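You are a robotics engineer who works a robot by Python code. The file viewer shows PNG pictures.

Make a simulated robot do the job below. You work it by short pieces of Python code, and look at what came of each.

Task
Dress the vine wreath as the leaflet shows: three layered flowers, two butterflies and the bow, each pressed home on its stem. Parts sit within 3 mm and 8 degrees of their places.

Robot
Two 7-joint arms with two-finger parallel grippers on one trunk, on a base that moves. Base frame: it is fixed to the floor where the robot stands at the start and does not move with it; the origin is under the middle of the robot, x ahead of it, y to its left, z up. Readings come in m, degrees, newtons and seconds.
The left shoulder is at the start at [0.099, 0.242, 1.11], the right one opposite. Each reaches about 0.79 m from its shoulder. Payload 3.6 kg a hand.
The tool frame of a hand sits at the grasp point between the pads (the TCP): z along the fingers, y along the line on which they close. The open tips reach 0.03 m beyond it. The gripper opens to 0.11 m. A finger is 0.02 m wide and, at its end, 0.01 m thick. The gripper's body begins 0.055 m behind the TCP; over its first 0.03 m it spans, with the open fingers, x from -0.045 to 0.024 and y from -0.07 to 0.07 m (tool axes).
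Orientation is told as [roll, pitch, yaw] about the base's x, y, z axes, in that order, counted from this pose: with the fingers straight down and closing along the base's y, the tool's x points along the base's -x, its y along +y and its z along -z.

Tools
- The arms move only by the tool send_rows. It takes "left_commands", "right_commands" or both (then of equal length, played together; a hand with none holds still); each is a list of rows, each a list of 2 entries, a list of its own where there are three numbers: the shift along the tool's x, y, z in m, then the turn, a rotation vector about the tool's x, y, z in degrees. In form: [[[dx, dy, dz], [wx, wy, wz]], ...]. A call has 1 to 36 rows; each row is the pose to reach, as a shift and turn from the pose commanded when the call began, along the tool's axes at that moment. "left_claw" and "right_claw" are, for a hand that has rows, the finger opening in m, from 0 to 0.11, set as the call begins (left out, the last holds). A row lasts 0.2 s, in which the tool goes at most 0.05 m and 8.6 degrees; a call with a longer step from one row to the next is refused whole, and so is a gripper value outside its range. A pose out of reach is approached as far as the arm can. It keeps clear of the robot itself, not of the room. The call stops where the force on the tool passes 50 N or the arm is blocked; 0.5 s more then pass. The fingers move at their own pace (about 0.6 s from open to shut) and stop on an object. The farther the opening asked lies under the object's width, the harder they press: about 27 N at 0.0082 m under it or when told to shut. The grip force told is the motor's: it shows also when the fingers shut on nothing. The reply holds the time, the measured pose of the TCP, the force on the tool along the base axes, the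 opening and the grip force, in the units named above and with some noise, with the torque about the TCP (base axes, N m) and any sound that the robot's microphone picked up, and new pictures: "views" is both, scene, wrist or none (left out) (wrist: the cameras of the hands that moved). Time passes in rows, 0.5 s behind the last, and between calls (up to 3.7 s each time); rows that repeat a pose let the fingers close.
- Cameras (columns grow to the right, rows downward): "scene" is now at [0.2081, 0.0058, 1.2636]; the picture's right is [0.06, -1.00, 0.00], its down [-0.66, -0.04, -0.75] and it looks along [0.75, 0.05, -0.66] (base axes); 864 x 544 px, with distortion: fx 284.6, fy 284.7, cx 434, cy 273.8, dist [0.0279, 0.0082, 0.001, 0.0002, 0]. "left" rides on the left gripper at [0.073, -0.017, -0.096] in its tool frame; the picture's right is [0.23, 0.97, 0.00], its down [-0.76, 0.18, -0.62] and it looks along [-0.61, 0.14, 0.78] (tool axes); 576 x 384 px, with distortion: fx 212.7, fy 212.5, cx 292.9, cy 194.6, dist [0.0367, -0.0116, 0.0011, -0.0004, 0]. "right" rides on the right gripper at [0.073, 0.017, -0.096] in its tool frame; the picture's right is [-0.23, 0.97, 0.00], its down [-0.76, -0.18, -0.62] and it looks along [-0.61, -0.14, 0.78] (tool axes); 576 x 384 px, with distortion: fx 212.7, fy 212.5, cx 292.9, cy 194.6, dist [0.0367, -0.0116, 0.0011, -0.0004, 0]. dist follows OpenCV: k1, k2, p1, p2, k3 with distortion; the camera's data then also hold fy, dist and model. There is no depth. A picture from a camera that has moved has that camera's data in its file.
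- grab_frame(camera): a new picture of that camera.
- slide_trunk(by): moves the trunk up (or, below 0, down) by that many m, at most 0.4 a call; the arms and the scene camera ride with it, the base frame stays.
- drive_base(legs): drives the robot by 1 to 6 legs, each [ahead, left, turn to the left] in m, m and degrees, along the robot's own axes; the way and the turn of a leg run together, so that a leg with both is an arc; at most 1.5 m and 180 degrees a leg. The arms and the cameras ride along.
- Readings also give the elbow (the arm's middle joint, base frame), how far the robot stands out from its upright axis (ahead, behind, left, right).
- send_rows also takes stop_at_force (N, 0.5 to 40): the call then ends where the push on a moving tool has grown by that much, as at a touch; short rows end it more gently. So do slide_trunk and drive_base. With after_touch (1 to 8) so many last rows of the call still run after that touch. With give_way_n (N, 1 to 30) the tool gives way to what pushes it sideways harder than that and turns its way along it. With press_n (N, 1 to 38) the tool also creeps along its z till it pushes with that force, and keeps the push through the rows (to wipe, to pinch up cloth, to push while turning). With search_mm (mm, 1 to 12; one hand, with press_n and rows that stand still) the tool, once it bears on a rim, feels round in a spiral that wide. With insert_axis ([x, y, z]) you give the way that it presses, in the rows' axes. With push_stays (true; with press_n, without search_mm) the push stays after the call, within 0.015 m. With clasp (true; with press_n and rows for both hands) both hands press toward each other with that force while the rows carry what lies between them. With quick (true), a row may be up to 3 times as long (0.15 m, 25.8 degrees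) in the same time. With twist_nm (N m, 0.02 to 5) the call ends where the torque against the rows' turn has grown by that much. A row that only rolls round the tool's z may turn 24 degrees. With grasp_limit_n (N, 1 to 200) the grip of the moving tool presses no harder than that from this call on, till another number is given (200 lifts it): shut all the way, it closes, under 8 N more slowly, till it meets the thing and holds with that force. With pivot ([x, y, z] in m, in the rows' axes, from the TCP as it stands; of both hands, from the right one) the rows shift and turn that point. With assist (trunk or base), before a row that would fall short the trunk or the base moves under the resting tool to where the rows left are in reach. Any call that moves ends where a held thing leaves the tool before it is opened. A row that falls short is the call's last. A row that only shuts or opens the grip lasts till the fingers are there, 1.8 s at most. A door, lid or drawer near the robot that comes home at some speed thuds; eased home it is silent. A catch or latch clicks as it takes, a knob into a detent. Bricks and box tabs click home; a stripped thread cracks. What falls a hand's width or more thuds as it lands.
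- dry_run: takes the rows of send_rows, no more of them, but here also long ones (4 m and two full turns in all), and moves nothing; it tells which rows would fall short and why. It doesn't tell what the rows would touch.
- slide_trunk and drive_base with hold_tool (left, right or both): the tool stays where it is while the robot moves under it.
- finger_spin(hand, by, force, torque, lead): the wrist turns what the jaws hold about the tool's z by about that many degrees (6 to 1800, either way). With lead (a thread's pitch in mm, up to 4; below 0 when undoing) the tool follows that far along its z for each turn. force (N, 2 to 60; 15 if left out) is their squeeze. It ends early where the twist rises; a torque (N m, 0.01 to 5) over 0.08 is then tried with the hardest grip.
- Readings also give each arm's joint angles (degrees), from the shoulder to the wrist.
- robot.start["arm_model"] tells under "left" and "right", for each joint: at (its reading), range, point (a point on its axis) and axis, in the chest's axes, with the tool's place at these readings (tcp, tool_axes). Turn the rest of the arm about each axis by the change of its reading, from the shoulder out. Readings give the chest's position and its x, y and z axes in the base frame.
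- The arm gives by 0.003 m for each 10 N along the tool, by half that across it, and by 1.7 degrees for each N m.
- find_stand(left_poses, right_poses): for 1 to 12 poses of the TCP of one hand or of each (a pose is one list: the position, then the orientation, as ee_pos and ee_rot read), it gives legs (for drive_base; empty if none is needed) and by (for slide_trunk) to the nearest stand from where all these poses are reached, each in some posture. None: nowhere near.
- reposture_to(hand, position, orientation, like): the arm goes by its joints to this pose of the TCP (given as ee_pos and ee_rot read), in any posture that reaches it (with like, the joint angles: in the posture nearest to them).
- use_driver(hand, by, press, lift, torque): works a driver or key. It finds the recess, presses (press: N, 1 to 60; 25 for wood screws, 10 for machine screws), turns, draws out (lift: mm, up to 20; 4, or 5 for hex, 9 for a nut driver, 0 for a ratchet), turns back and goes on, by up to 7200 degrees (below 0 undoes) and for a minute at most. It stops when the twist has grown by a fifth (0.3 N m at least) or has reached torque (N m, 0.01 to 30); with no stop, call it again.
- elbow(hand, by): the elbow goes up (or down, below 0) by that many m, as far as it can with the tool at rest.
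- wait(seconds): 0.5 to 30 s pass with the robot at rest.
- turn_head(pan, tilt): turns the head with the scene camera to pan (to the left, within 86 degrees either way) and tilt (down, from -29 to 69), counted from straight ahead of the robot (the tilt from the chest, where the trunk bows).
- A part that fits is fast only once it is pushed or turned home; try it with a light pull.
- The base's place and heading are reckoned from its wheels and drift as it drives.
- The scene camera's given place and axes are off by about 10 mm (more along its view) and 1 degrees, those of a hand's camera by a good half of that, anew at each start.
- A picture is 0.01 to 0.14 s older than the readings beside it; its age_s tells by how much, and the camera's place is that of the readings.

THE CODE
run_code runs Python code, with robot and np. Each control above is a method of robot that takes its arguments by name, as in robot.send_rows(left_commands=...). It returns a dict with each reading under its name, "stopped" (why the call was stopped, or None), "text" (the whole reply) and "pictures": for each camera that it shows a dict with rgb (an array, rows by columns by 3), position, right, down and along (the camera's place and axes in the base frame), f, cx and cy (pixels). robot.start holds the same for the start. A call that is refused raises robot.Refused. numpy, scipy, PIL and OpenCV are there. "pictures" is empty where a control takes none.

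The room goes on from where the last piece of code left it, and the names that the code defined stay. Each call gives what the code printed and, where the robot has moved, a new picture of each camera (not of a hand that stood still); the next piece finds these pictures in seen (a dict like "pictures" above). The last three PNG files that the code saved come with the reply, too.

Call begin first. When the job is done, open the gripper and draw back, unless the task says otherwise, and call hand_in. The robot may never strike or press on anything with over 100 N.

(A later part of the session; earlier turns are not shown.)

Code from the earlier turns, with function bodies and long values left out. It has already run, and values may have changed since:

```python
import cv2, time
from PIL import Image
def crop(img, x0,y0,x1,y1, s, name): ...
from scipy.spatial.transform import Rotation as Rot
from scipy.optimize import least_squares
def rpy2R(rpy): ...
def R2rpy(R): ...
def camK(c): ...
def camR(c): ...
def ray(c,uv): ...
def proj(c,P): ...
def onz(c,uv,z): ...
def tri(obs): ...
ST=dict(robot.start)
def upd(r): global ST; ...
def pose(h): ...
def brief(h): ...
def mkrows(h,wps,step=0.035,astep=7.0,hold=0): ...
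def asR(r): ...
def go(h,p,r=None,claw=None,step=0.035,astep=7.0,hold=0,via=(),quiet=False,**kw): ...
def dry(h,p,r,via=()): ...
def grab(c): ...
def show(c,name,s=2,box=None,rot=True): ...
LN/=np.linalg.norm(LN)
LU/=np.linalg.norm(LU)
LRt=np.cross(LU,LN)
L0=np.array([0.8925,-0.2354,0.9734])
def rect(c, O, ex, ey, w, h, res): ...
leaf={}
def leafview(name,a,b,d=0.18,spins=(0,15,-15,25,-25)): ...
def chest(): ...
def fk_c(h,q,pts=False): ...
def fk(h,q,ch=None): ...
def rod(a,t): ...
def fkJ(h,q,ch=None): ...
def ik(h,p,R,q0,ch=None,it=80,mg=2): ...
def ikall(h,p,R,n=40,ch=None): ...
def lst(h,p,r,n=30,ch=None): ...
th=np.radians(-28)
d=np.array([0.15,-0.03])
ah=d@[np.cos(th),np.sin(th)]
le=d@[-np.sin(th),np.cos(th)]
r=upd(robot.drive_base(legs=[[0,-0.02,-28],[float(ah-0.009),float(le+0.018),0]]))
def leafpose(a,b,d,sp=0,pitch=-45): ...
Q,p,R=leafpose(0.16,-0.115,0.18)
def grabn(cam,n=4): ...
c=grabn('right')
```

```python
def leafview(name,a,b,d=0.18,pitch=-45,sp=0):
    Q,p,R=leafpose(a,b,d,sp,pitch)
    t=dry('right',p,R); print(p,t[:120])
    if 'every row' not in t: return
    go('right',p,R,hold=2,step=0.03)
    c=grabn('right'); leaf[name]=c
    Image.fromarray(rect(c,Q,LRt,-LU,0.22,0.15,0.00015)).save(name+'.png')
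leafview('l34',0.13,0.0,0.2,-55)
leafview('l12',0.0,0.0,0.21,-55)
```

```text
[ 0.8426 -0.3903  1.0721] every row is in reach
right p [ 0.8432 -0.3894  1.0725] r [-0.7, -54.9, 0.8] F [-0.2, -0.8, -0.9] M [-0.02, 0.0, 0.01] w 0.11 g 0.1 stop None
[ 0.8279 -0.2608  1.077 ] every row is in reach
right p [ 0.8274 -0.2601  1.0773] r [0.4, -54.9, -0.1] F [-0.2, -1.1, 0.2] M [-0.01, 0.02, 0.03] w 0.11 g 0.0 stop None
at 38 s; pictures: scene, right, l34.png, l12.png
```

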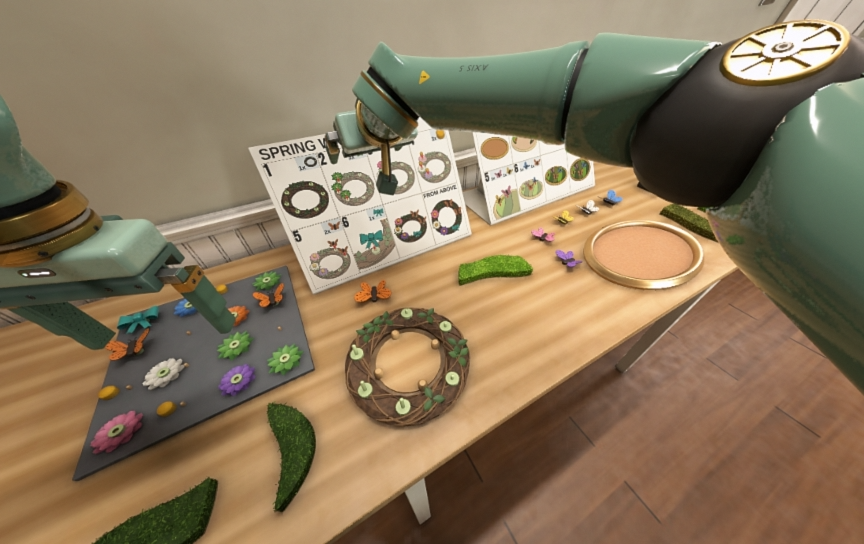

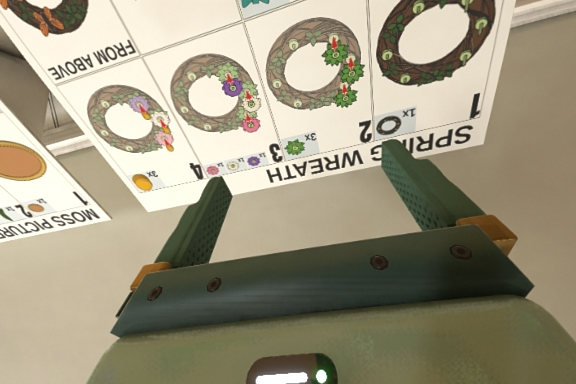

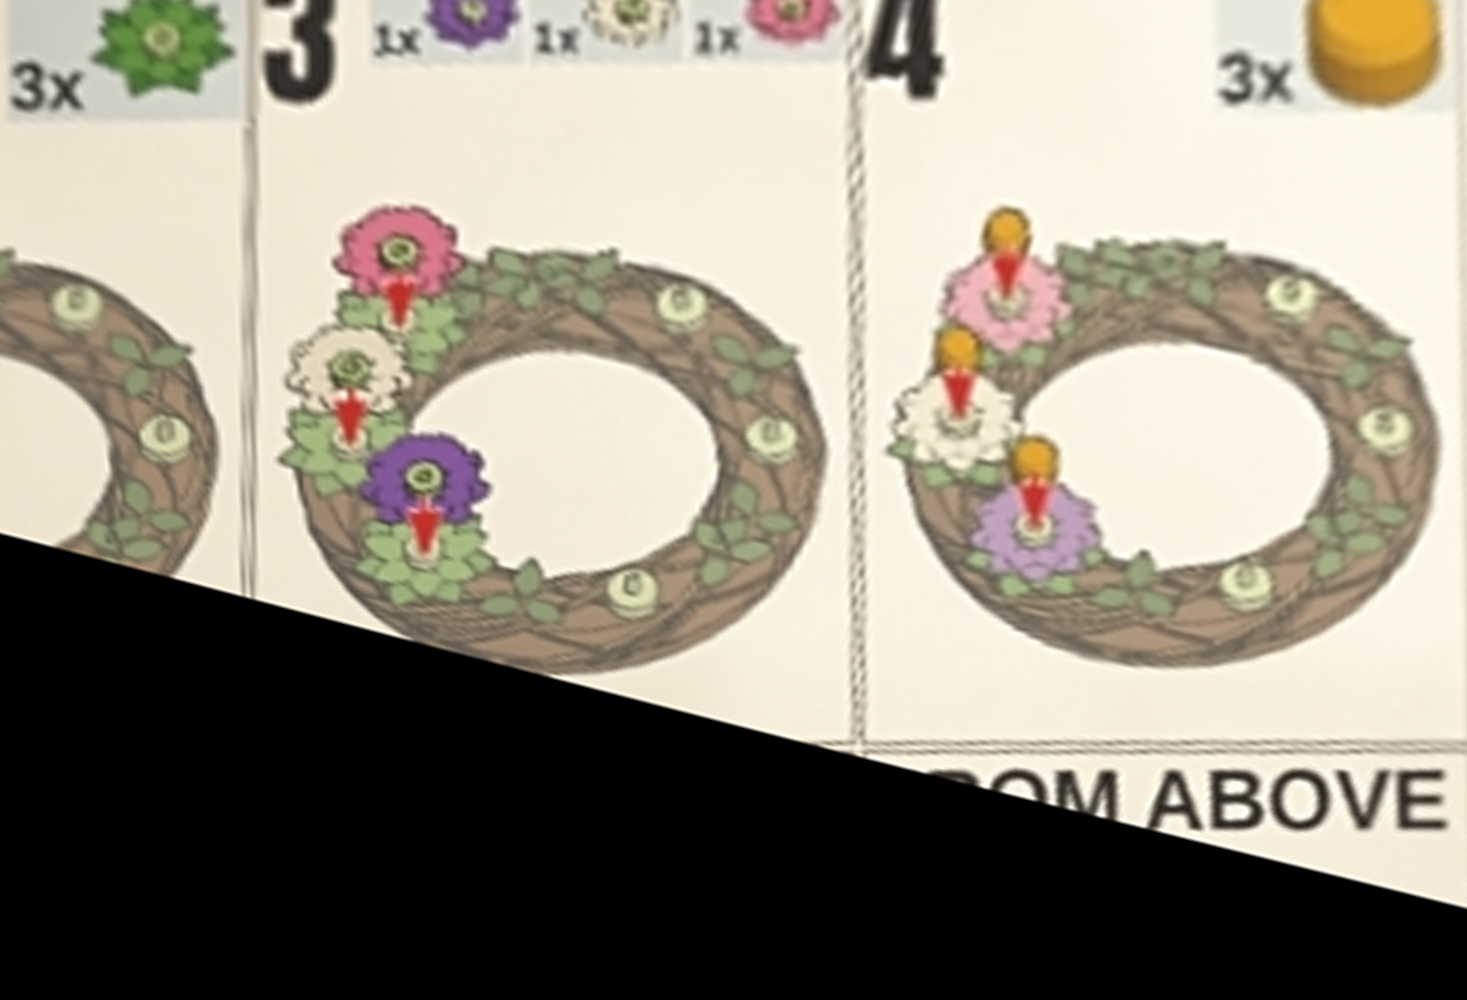

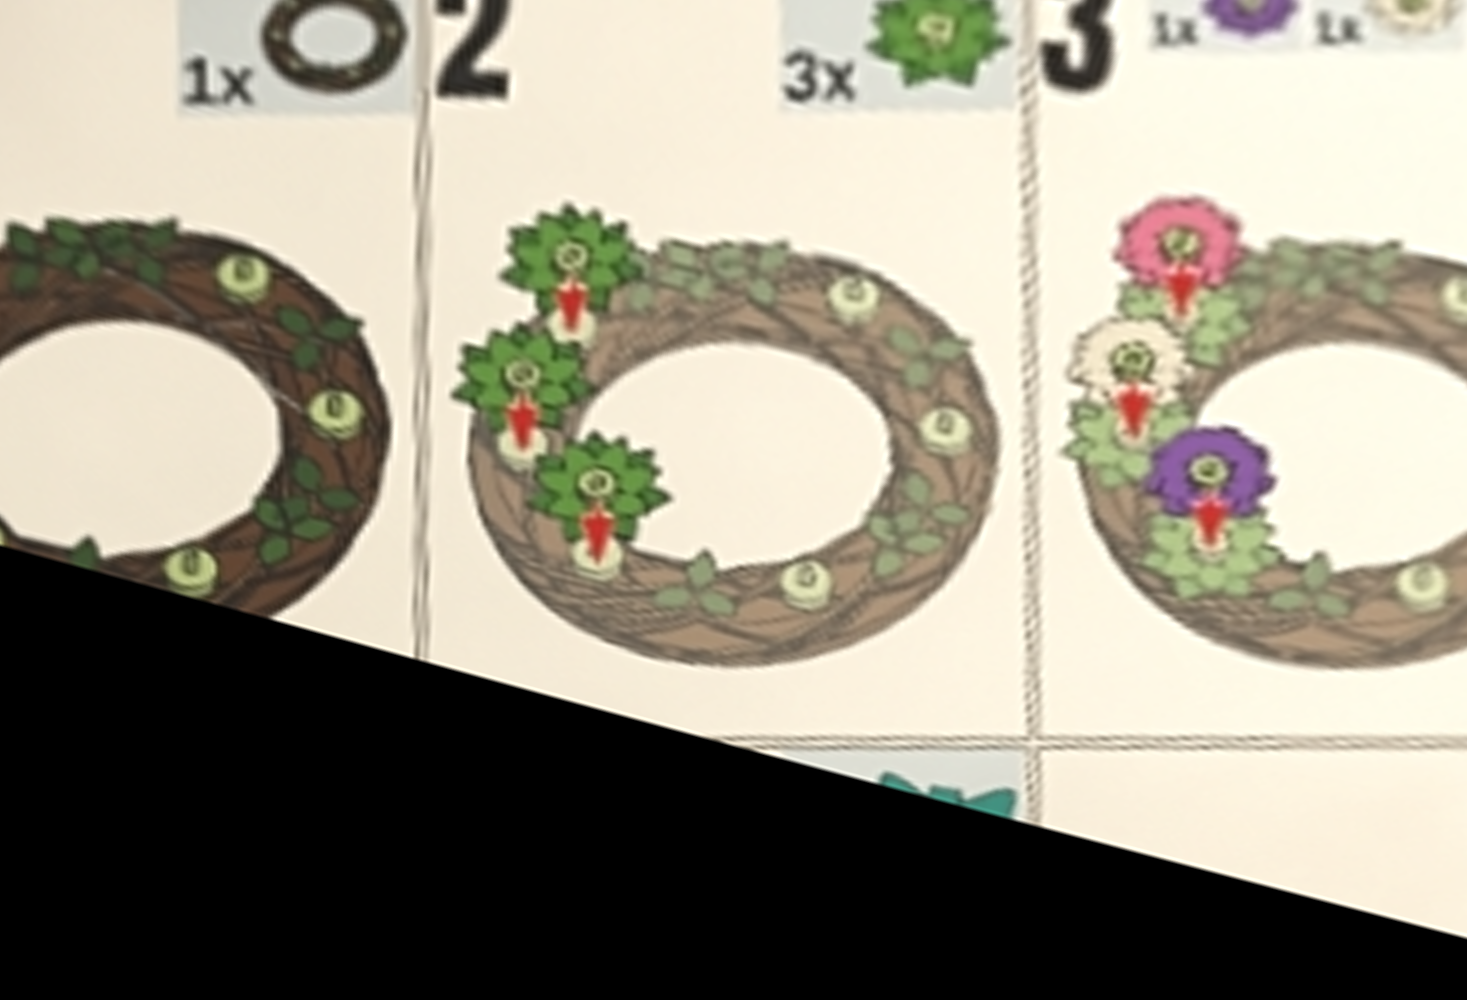

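```python
print(dry('right',[0.55,-0.50,1.05],[0,-30,0],via=[([0.72,-0.33,1.09],[0,-50,0])]))
go('right',[0.55,-0.50,1.05],[0,-30,0],via=[([0.72,-0.33,1.09],[0,-50,0])])
VIEWS=[]
def snap(h,n=3,tag=''):
    cs=[];ps=[];Rs=[]
    for i in range(n):
        cs.append(grab(h)); p,R=pose(h); ps.append(p); Rs.append(R)
    c=dict(cs[-1]); c['rgb']=np.mean([k['rgb'].astype(np.float32) for k in cs],0).round().astype(np.uint8)
    for k in('position','right','down','along'): c[k]=np.mean([x[k] for x in cs],0)
    c['tp']=np.mean(ps,0); c['tR']=Rot.from_matrix(np.array(Rs)).mean().as_matrix(); c['hand']=h; c['tag']=tag
    c['spread']=np.ptp(ps,axis=0); c['q']=ST[h+'_joint angles']; c['w']=ST[h+'_grip_width']
    return c
def safe_go(h,p,r,via=(),**kw):
    t=dry(h,p,r,via)
    if 'every row' not in t: print('SKIP',p,r,t[:200]); return False
    go(h,p,r,via=via,**kw); return True
def sheet(cs,name,cols=3,s=1.0,rot=True):
    ims=[(c['rgb'] if isinstance(c,dict) else c) for c in cs]
    ims=[i[::-1,::-1] if rot else i for i in ims]
    while len(ims)%cols: ims.append(np.zeros_like(ims[0]))
    im=np.vstack([np.hstack(ims[i:i+cols]) for i in range(0,len(ims),cols)])
    Image.fromarray(im).resize((int(im.shape[1]*s),int(im.shape[0]*s)),Image.BICUBIC).save(name)
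for p,r in [([0.70,0.06,0.93],[0,0,0]),([0.72,0.17,0.93],[0,0,0]),([0.82,0.12,0.94],[0,0,0]),([0.74,0.10,0.93],[0,0,-50]),([0.72,0.10,0.93],[0,0,-100]),([0.72,0.10,0.93],[0,0,-150]),([0.72,0.10,0.93],[0,0,-200]),([0.72,0.10,1.0],[0,0,-120]),([0.72,0.10,1.0],[0,0,-30])]:
    if safe_go('left',p,r,hold=3,quiet=True):
        VIEWS.append(snap('left')); print(p,r,VIEWS[-1]['tp'],VIEWS[-1]['spread'],VIEWS[-1]['q'])
sheet(VIEWS,'a.png')
```

```text
every row is in reach
right p [ 0.5502 -0.4993  1.0493] r [-0.1, -30.5, -0.4] F [0.3, -0.9, -0.5] M [-0.03, 0.0, -0.01] w 0.11 g 0.2 stop None
[0.7, 0.06, 0.93] [0, 0, 0] [0.6998 0.0599 0.9287] [0. 0. 0.] [112.4, 70.2, -101.5, 117.4, 124.8, -105.1, 108.2]
[0.72, 0.17, 0.93] [0, 0, 0] [0.7188 0.1705 0.9309] [0. 0. 0.] [111.3, 86.6, -98.8, 114.0, 126.2, -109.6, 90.3]
[0.82, 0.12, 0.94] [0, 0, 0] [0.8213 0.1185 0.9392] [0. 0. 0.] [109.4, 66.5, -98.3, 86.3, 127.5, -107.2, 81.8]
[0.74, 0.1, 0.93] [0, 0, -50] [0.7401 0.1011 0.9316] [0. 0. 0.] [104.5, 74.1, -92.9, 109.0, 124.8, -108.1, 47.3]
[0.72, 0.1, 0.93] [0, 0, -100] [0.721  0.0994 0.9279] [0. 0. 0.] [102.8, 75.6, -91.0, 113.7, 125.3, -109.0, 0.6]
[0.72, 0.1, 0.93] [0, 0, -150] [0.7198 0.0999 0.9318] [0. 0. 0.] [97.9, 75.8, -84.8, 113.9, 125.9, -111.7, -47.6]
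[0.72, 0.1, 0.93] [0, 0, -200] [0.7191 0.1019 0.9306] [0. 0. 0.] [93.0, 75.6, -80.2, 113.8, 125.1, -112.2, -97.8]
[0.72, 0.1, 1.0] [0, 0, -120] [0.719  0.0989 0.9991] [0. 0. 0.] [114.7, 74.6, -91.3, 112.7, 139.1, -122.0, -11.2]
[0.72, 0.1, 1.0] [0, 0, -30] [0.7215 0.1006 0.9987] [0. 0. 0.] [122.4, 74.2, -100.2, 111.9, 139.1, -119.2, 75.7]
at 61 s; pictures: scene, right, left, a.png
```

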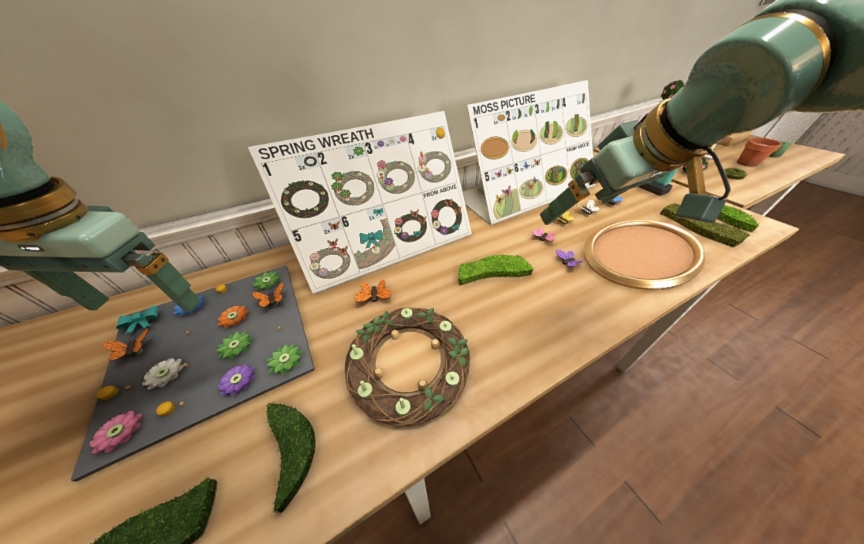

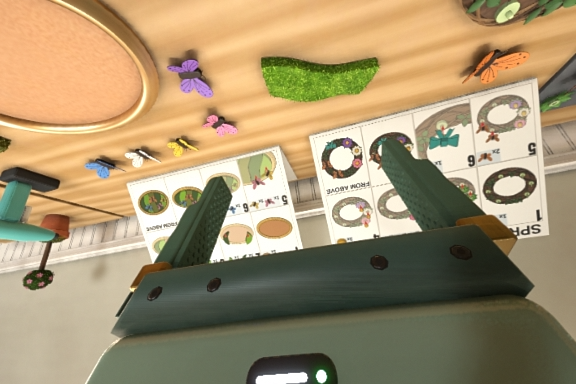

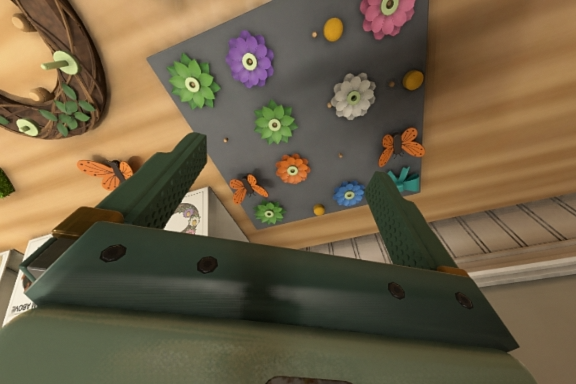

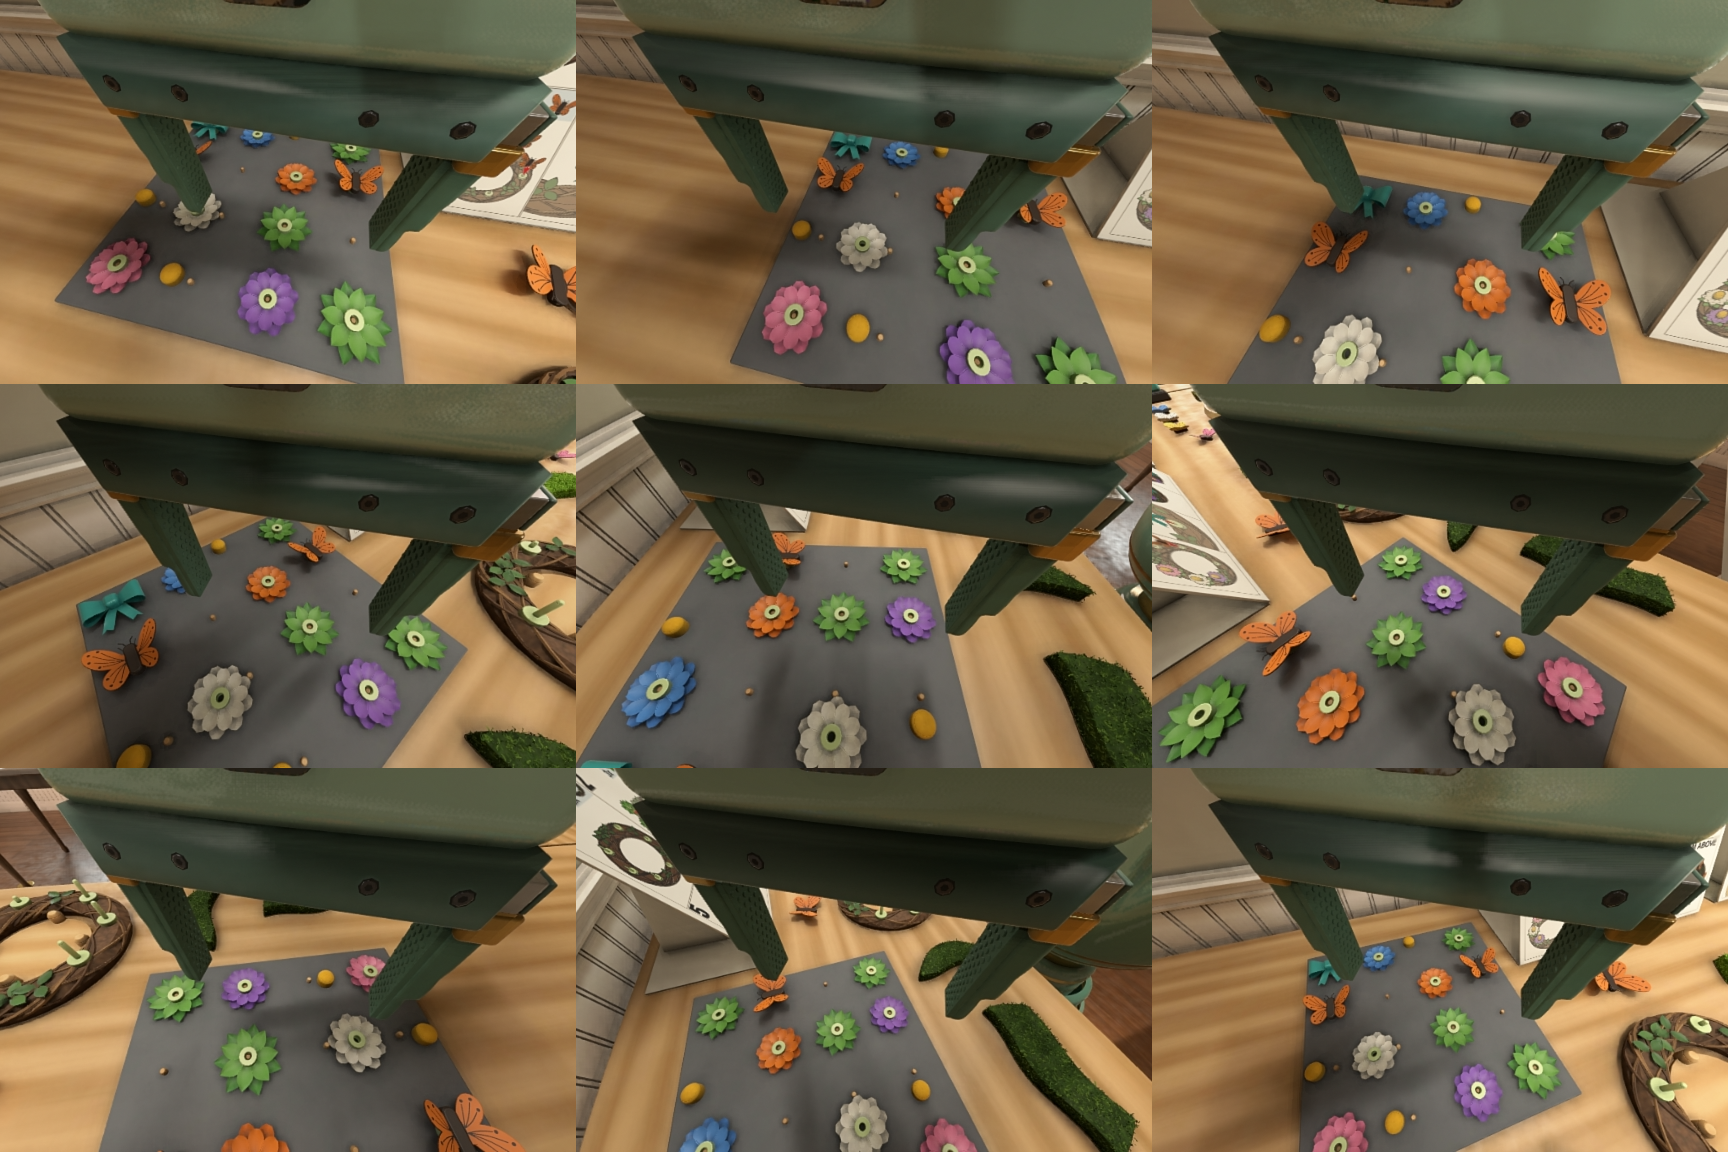

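```python
for i in range(3):
    r=robot.grab_frame(camera='left'); print(r['text'], list(r.keys())); print({k:v for k,v in r['pictures']['left'].items() if k in('position','along','age_s')})
for i in range(6):
    r=upd(robot.wait(seconds=0.5)); print(r['left_ee_pos'],r['left_ee_rot'],r['left_joint angles'],r['chest position'])
    r=robot.grab_frame(camera='left');print({k:v for k,v in r['pictures']['left'].items() if k in('position','along','age_s')})
for v in VIEWS:
    print(v['tR'].T@(v['position']-v['tp']), Rot.from_matrix(v['tR'].T@camR(v)).as_rotvec(degrees=True))
```

```text
taken ['stopped', 'text', 'taken', 'pictures']
{'position': array([0.6499, 0.1225, 1.0967]), 'along': array([ 0.5927, -0.184 , -0.7841]), 'age_s': 0.027}
taken ['stopped', 'text', 'taken', 'pictures']
{'position': array([0.6499, 0.1225, 1.0967]), 'along': array([ 0.5927, -0.184 , -0.7841]), 'age_s': 0.027}
taken ['stopped', 'text', 'taken', 'pictures']
{'position': array([0.6499, 0.1225, 1.0967]), 'along': array([ 0.5927, -0.184 , -0.7841]), 'age_s': 0.027}
[0.7215, 0.1006, 0.9986] [-0.1, 0.3, -30.3] [122.4, 74.2, -100.2, 111.9, 139.1, -119.2, 75.6] [0.2143, -0.0666, 1.1226]
{'position': array([0.6499, 0.1226, 1.0967]), 'along': array([ 0.5924, -0.1846, -0.7842]), 'age_s': 0.035}
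[0.7215, 0.1006, 0.9987] [-0.1, 0.3, -30.3] [122.4, 74.2, -100.2, 111.9, 139.1, -119.2, 75.6] [0.2143, -0.0666, 1.1226]
{'position': array([0.6499, 0.1226, 1.0967]), 'along': array([ 0.5925, -0.1847, -0.7842]), 'age_s': 0.043}
[0.7215, 0.1006, 0.9987] [-0.1, 0.3, -30.3] [122.4, 74.2, -100.2, 111.9, 139.1, -119.2, 75.6] [0.2143, -0.0666, 1.1226]
{'position': array([0.6499, 0.1226, 1.0967]), 'along': array([ 0.5925, -0.1847, -0.7841]), 'age_s': 0.051}
[0.7215, 0.1006, 0.9987] [-0.1, 0.3, -30.3] [122.4, 74.2, -100.2, 111.9, 139.1, -119.2, 75.6] [0.2143, -0.0666, 1.1226]
{'position': array([0.6499, 0.1226, 1.0967]), 'along': array([ 0.5925, -0.1847, -0.7841]), 'age_s': 0.026}
[0.7215, 0.1006, 0.9987] [-0.1, 0.3, -30.3] [122.4, 74.2, -100.2, 111.9, 139.1, -119.2, 75.6] [0.2143, -0.0666, 1.1226]
{'position': array([0.6499, 0.1226, 1.0967]), 'along': array([ 0.5925, -0.1847, -0.7841]), 'age_s': 0.034}
[0.7215, 0.1006, 0.9987] [-0.1, 0.3, -30.3] [122.4, 74.2, -100.2, 111.9, 139.1, -119.2, 75.6] [0.2143, -0.0666, 1.1226]
{'position': array([0.6499, 0.1226, 1.0967]), 'along': array([ 0.5925, -0.1847, -0.7841]), 'age_s': 0.042}
[ 0.0719 -0.0171 -0.0953] [-32.4047 -25.8588  73.6648]
[ 0.0721 -0.0163 -0.0942] [-32.4468 -25.8694  73.971 ]
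[ 0.0713 -0.0169 -0.0963] [-32.3683 -25.9018  73.7787]
[ 0.0721 -0.0169 -0.0943] [-32.5885 -25.9055  73.7605]
[ 0.0722 -0.0173 -0.0963] [-32.5314 -25.829   73.8169]
[ 0.0733 -0.0175 -0.0961] [-32.511  -25.6283  73.7751]
[ 0.0733 -0.0168 -0.095 ] [-32.5195 -25.6615  73.628 ]
[ 0.0733 -0.0152 -0.0954] [-32.61   -25.6543  73.7027]
[ 0.0734 -0.0174 -0.0976] [-32.5981 -25.9051  73.7477]
at 64 s; pictures: scene
```

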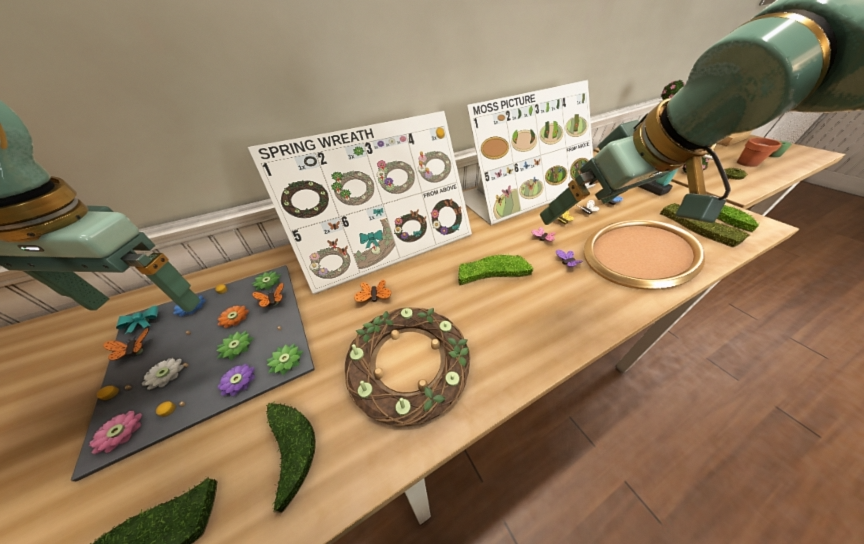

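```python
from scipy import ndimage as ndi
EX=np.array([0,-1.,0]);EY=np.array([-1.,0,0])   # top view: right=-y, down=-x
def top(c,P,w=0.08,res=0.0002): return rect(c,np.array(P,float),EX,EY,w,w,res)
def samp(img,uv):
    return np.stack([ndi.map_coordinates(img[...,k].astype(np.float32),[uv[...,1],uv[...,0]],order=1,mode='nearest') for k in range(img.shape[2])],-1)
# gripper mask (open fingers) for the left camera
def gmask(h):
    m=np.zeros((384,576),np.uint8)
    if h=='left': poly=[(0,280),(55,205),(100,195),(150,150),(190,128),(211,132),(211,170),(185,226),(385,255),(360,190),(372,166),(390,168),(430,215),(475,265),(525,345),(576,384),(0,384)]
    else: poly=[(60,384),(105,330),(135,265),(180,205),(212,172),(228,175),(237,195),(215,255),(420,225),(378,165),(378,136),(400,135),(450,175),(520,230),(540,295),(576,330),(576,384)]
    cv2.fillPoly(m,[np.array(poly,np.int32)],1); return m>0
GM={h:gmask(h) for h in('left','right')}
def visible(c,P,r=0.009):
    a=np.linspace(0,2*np.pi,12,endpoint=False); Q=np.array(P)+r*np.c_[np.cos(a),np.sin(a),0*a]
    if ((Q-c['position'])@c['along']).min()<0.03: return False
    uv=proj(c,Q)
    if (uv<2).any() or (uv[:,0]>573).any() or (uv[:,1]>381).any(): return False
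    return not GM[c['hand']][uv[:,1].astype(int),uv[:,0].astype(int)].any()
def hubfind(c,P,search=0.012,r_in=0.0030,r_out=0.0075):
    res=0.0002; w=2*(search+r_out+0.003); im=top(c,P,w,res).astype(np.float32)
    g=im[...,1]*0.5+0.25*(im[...,0]+im[...,2])
    n=int((r_in+0.003)/res); yy,xx=np.mgrid[-n:n+1,-n:n+1]; rr=np.hypot(xx,yy)*res
    k=((rr>r_in+0.0006)&(rr<r_in+0.003)).astype(np.float32);k/=k.sum(); k2=(rr<r_in-0.0003).astype(np.float32);k-=k2/k2.sum()
    s=cv2.filter2D(g,-1,k); N=s.shape[0]; yy,xx=np.mgrid[:N,:N]
    s[np.hypot(xx-N/2,yy-N/2)*res>search]=-1e9
    j,i=np.unravel_index(s.argmax(),s.shape)
    return np.array(P)+EX*(i*res-w/2)+EY*(j*res-w/2), s.max()
HUB=dict(g1=[0.660,-0.008,0.82],purple=[0.661,0.066,0.82],pink=[0.661,0.212,0.82],g2=[0.736,0.067,0.82],orange=[0.810,0.068,0.82],blue=[0.883,0.143,0.82],g3=[0.883,-0.004,0.82],white=[0.735,0.169,0.82])
rows=[]
for n,P in HUB.items():
    row=[]
    for v in VIEWS:
        im=top(v,P,0.034,0.0002).copy()
        if visible(v,P):
            Q,s=hubfind(v,P); cv2.circle(im,(int(85+(Q-P)@EX/0.0002),int(85+(Q-P)@EY/0.0002)),3,(255,0,0),-1)
        else: im//=3
        row.append(im[:170,:170])
    rows.append(np.hstack(row))
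Image.fromarray(np.vstack(rows)).save('a.png')
```

```text
at 64 s; pictures: a.png
```

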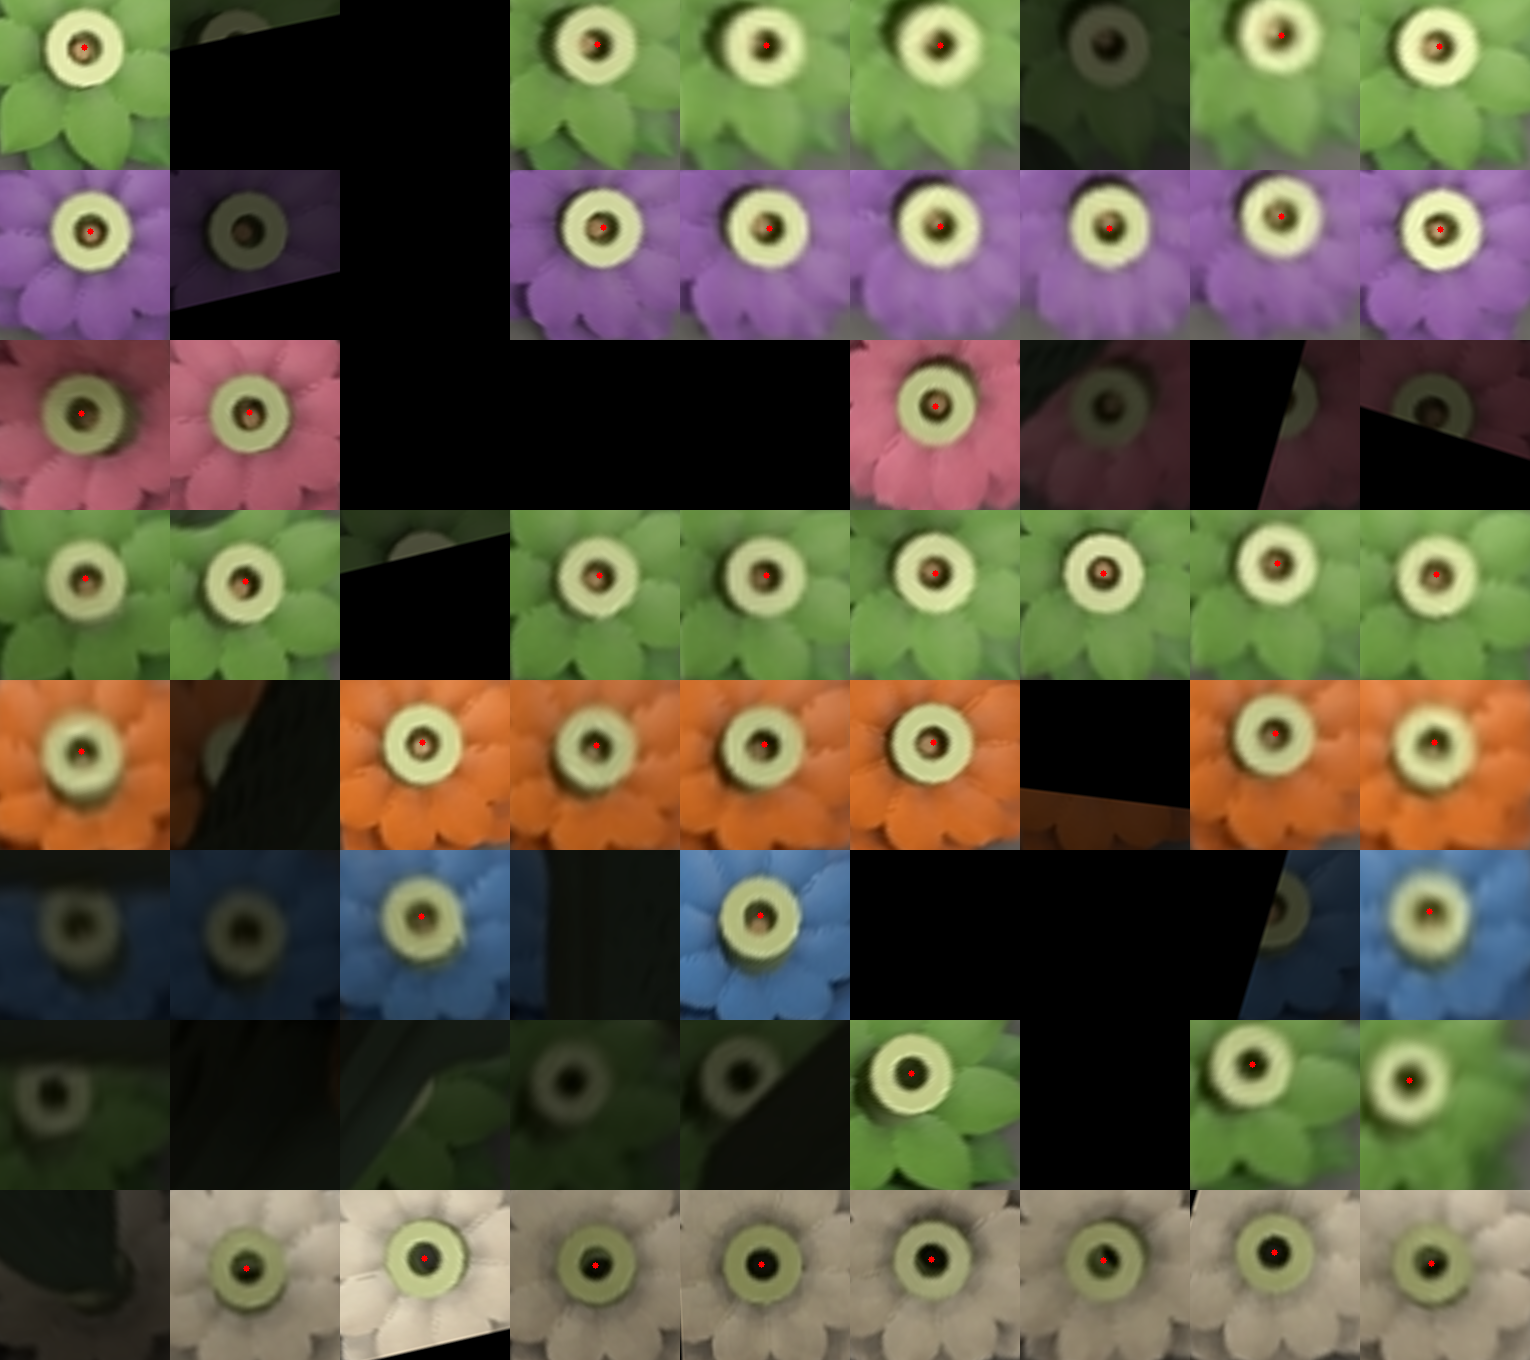

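```python
def circfit(c,P,r,span=0.0018,n=60,angs=None,normal=None,free_r=True,it=3,sign=0,ret_pts=False):
    P=np.array(P,float)
    a=np.linspace(0,2*np.pi,n,endpoint=False) if angs is None else angs
    D=np.c_[np.cos(a),np.sin(a),0*a]
    if normal is not None:
        nn=np.array(normal,float);nn/=np.linalg.norm(nn); u=np.cross([0,1,0],nn);u/=np.linalg.norm(u);v=np.cross(nn,u)
    else: u=np.array([1.,0,0]);v=np.array([0,1.,0])
    D=np.outer(np.cos(a),u)+np.outer(np.sin(a),v)
    img=c['rgb'].astype(np.float32)
    for k in range(it):
        t=np.arange(-span-0.0006,span+0.00061,0.0001)
        Q=P+D[:,None,:]*(r+t)[None,:,None]
        uv=proj(c,Q.reshape(-1,3)).reshape(len(a),len(t),2).astype(np.float32)
        s=cv2.remap(img,uv[...,0],uv[...,1],cv2.INTER_CUBIC)
        g=ndi.gaussian_filter1d(s,2.5,axis=1,order=1)
        m=np.linalg.norm(g,axis=2)
        if sign: m=m*(np.sign(g@np.array([.3,.4,.3]))==sign)
        m=m[:,6:-6];tt=t[6:-6]
        j=m.argmax(1); e=tt[j]; w=np.sqrt(np.minimum(m.max(1)/np.median(m.max(1)),1))
        w*=(j>0)&(j<len(tt)-1)
        A=np.c_[np.cos(a),np.sin(a),np.ones(len(a))*free_r]; ww=w.copy()
        for _ in range(8):
            x=np.linalg.lstsq(A*ww[:,None],e*ww,rcond=None)[0]; res=e-A@x
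            ww=w/np.sqrt(1+(res/0.00015)**2)
        pts=P+D*(r+e)[:,None]
        P=P+u*x[0]+v*x[1]; r+=x[2]; span=max(0.0009,span*0.6)
    if ret_pts: return P,r,np.median(abs(res)),pts,ww
    return P,r,np.median(abs(res))
OBS=[]
for n,P in HUB.items():
    for i,v in enumerate(VIEWS):
        if visible(v,P):
            Q,s=hubfind(v,P); Q2,r,e=circfit(v,Q,0.008,sign=(0 if n=='white' else -1))
            OBS.append((n,i,proj(v,Q2),r,e))
    print(n,[(o[1],round(o[3]*1e3,2),round(o[4]*1e3,2)) for o in OBS if o[0]==n])
CT0={'left':np.array([0.0727,-0.017,-0.096]),'right':np.array([0.0727,0.017,-0.096])}
def corr(c,x):
    # x: shift and turn of the camera in its own axes
    d=dict(c); R=camR(c); d['position']=np.array(c['position'])+R@x[:3]; R=R@Rot.from_rotvec(x[3:6]).as_matrix()
    d['right'],d['down'],d['along']=R.T; return d
Rc0=Rot.from_matrix([v['tR'].T@camR(v) for v in VIEWS]).mean().as_matrix()
def fromtcp(v):
    d=dict(v); d['position']=v['tp']+v['tR']@CT0['left']; d['right'],d['down'],d['along']=(v['tR']@Rc0).T; return d
names=[n for n in HUB if n!='white']
def ba(V):
    ob=[o for o in OBS if o[0] in names]
    def f(x):
        Pn=x[6:].reshape(-1,3); cs=[corr(v,x[:6]) for v in V]
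        return np.concatenate([proj(cs[o[1]],Pn[names.index(o[0])])-o[2] for o in ob])
    s=least_squares(f,np.r_[np.zeros(6),np.array([HUB[n] for n in names]).ravel()],x_scale=1e-3)
    print('rms',np.sqrt(np.mean(s.fun**2)),s.x[:3]*1e3,np.degrees(s.x[3:6]))
    print(s.x[6:].reshape(-1,3))
    R=s.fun.reshape(-1,2)
    for i in range(len(V)): print(i,np.round(R[[o[1]==i for o in ob]].mean(0),2),np.round(R[[o[1]==i for o in ob]].std(0),2))
    return s.x
x1=ba(VIEWS); x2=ba([fromtcp(v) for v in VIEWS])
```

```text
g1 [(0, np.float64(7.71), np.float64(0.02)), (3, np.float64(7.79), np.float64(0.1)), (4, np.float64(7.8), np.float64(0.1)), (5, np.float64(7.92), np.float64(0.15)), (7, np.float64(7.87), np.float64(0.15)), (8, np.float64(7.81), np.float64(0.1))]
purple [(0, np.float64(7.78), np.float64(0.05)), (3, np.float64(7.78), np.float64(0.1)), (4, np.float64(7.83), np.float64(0.11)), (5, np.float64(7.91), np.float64(0.11)), (6, np.float64(7.87), np.float64(0.11)), (7, np.float64(7.85), np.float64(0.1)), (8, np.float64(7.82), np.float64(0.07))]
pink [(0, np.float64(7.94), np.float64(0.09)), (1, np.float64(7.69), np.float64(0.08)), (5, np.float64(7.72), np.float64(0.08))]
g2 [(0, np.float64(7.84), np.float64(0.09)), (1, np.float64(7.75), np.float64(0.09)), (3, np.float64(7.8), np.float64(0.09)), (4, np.float64(7.82), np.float64(0.1)), (5, np.float64(7.83), np.float64(0.09)), (6, np.float64(7.79), np.float64(0.09)), (7, np.float64(7.8), np.float64(0.08)), (8, np.float64(7.82), np.float64(0.09))]
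orange [(0, np.float64(7.89), np.float64(0.11)), (2, np.float64(7.76), np.float64(0.09)), (3, np.float64(7.83), np.float64(0.09)), (4, np.float64(7.87), np.float64(0.1)), (5, np.float64(7.9), np.float64(0.08)), (7, np.float64(7.87), np.float64(0.09)), (8, np.float64(7.86), np.float64(0.12))]
blue [(2, np.float64(7.94), np.float64(0.07)), (4, np.float64(7.99), np.float64(0.09)), (8, np.float64(8.01), np.float64(0.19))]
g3 [(5, np.float64(8.0), np.float64(0.09)), (7, np.float64(7.94), np.float64(0.13)), (8, np.float64(7.78), np.float64(0.08))]
white [(1, np.float64(8.02), np.float64(0.19)), (2, np.float64(7.58), np.float64(0.09)), (3, np.float64(7.62), np.float64(0.08)), (4, np.float64(7.73), np.float64(0.08)), (5, np.float64(7.54), np.float64(0.1)), (6, np.float64(7.57), np.float64(0.09)), (7, np.float64(7.7), np.float64(0.1)), (8, np.float64(7.99), np.float64(0.21))]
rms 0.33298285345622486 [  3.9274  41.7941 -54.0865] [-0.0897 -1.0083 -0.1757]
[[ 0.6663 -0.009   0.8867]
 [ 0.6653  0.0649  0.8856]
 [ 0.6635  0.2143  0.8844]
 [ 0.7399  0.0664  0.885 ]
 [ 0.8147  0.0675  0.8852]
 [ 0.8868  0.1435  0.8865]
 [ 0.8884  0.0003  0.8862]]
0 [-0.04  0.08] [0.35 0.05]
1 [-0.34  0.11] [0.1  0.22]
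2 [-0.22 -0.07] [0.31 0.21]
3 [ 0.88 -0.23] [0.05 0.06]
4 [ 0.02 -0.11] [0.15 0.14]
5 [-0.06  0.02] [0.26 0.17]
6 [0.36 0.1 ] [0.08 0.14]
7 [-0.38  0.18] [0.22 0.04]
8 [-0.26 -0.05] [0.27 0.18]
rms 0.4192878918468377 [  2.8261 -45.8349  56.9243] [-0.1475 -0.7454 -0.3004]
[[ 0.6671 -0.007   0.7492]
 [ 0.6658  0.0658  0.7484]
 [ 0.6631  0.2124  0.747 ]
 [ 0.7391  0.0675  0.7479]
 [ 0.8126  0.0688  0.7481]
 [ 0.8865  0.1439  0.7447]
 [ 0.885   0.0028  0.7487]]
0 [-0.   -0.06] [0.21 0.38]
1 [-0.26  0.5 ] [0.39 0.06]
2 [ 0.23 -0.02] [0.04 0.05]
3 [ 0.55 -0.78] [0.17 0.06]
4 [-0.3  0.4] [0.23 0.27]
5 [-0.31 -0.05] [0.17 0.1 ]
6 [0.84 0.13] [0.09 0.04]
7 [ 0.35 -0.25] [0.15 0.08]
8 [-0.41  0.28] [0.19 0.19]
at 64 s; pictures: none, as the robot has not moved
```

```python
n0=len(VIEWS)
for p,r in [([0.70,0.08,0.93],[0,-30,0]),([0.76,0.10,0.94],[0,-25,0]),([0.70,0.03,0.95],[-25,-10,0]),([0.70,0.16,0.95],[20,-10,0]),([0.68,0.08,0.96],[0,12,0]),([0.72,0.08,0.94],[0,-30,-60]),([0.74,0.08,0.94],[0,-30,-110])]:
    if safe_go('left',p,r,hold=3,quiet=True):
        VIEWS.append(snap('left',1)); print(p,r,VIEWS[-1]['tp'],VIEWS[-1]['q'])
sheet(VIEWS[n0:],'a.png')
```

```text
[0.7, 0.08, 0.93] [0, -30, 0] [0.6978 0.0785 0.9323] [112.1, 78.7, -106.8, 138.7, 86.7, -100.6, 122.3]
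[0.76, 0.1, 0.94] [0, -25, 0] [0.7619 0.1    0.9394] [112.5, 78.6, -103.6, 122.8, 94.1, -94.9, 103.7]
[0.7, 0.03, 0.95] [-25, -10, 0] [0.6995 0.0319 0.9501] [109.1, 81.7, -97.9, 125.5, 109.6, -73.0, 90.0]
[0.7, 0.16, 0.95] [20, -10, 0] [0.7008 0.1591 0.9499] [118.7, 78.3, -107.9, 125.1, 123.8, -129.5, 121.2]
[0.68, 0.08, 0.96] [0, 12, 0] [0.6802 0.0801 0.9601] [115.4, 71.5, -101.9, 112.5, 143.8, -115.4, 106.8]
[0.72, 0.08, 0.94] [0, -30, -60] [0.7191 0.0797 0.9383] [100.2, 90.6, -92.2, 125.2, 104.1, -66.3, 21.3]
[0.74, 0.08, 0.94] [0, -30, -110] [0.7403 0.0791 0.9397] [97.6, 79.4, -88.2, 100.2, 141.9, -88.2, -40.1]
at 78 s; pictures: scene, left, a.png
```

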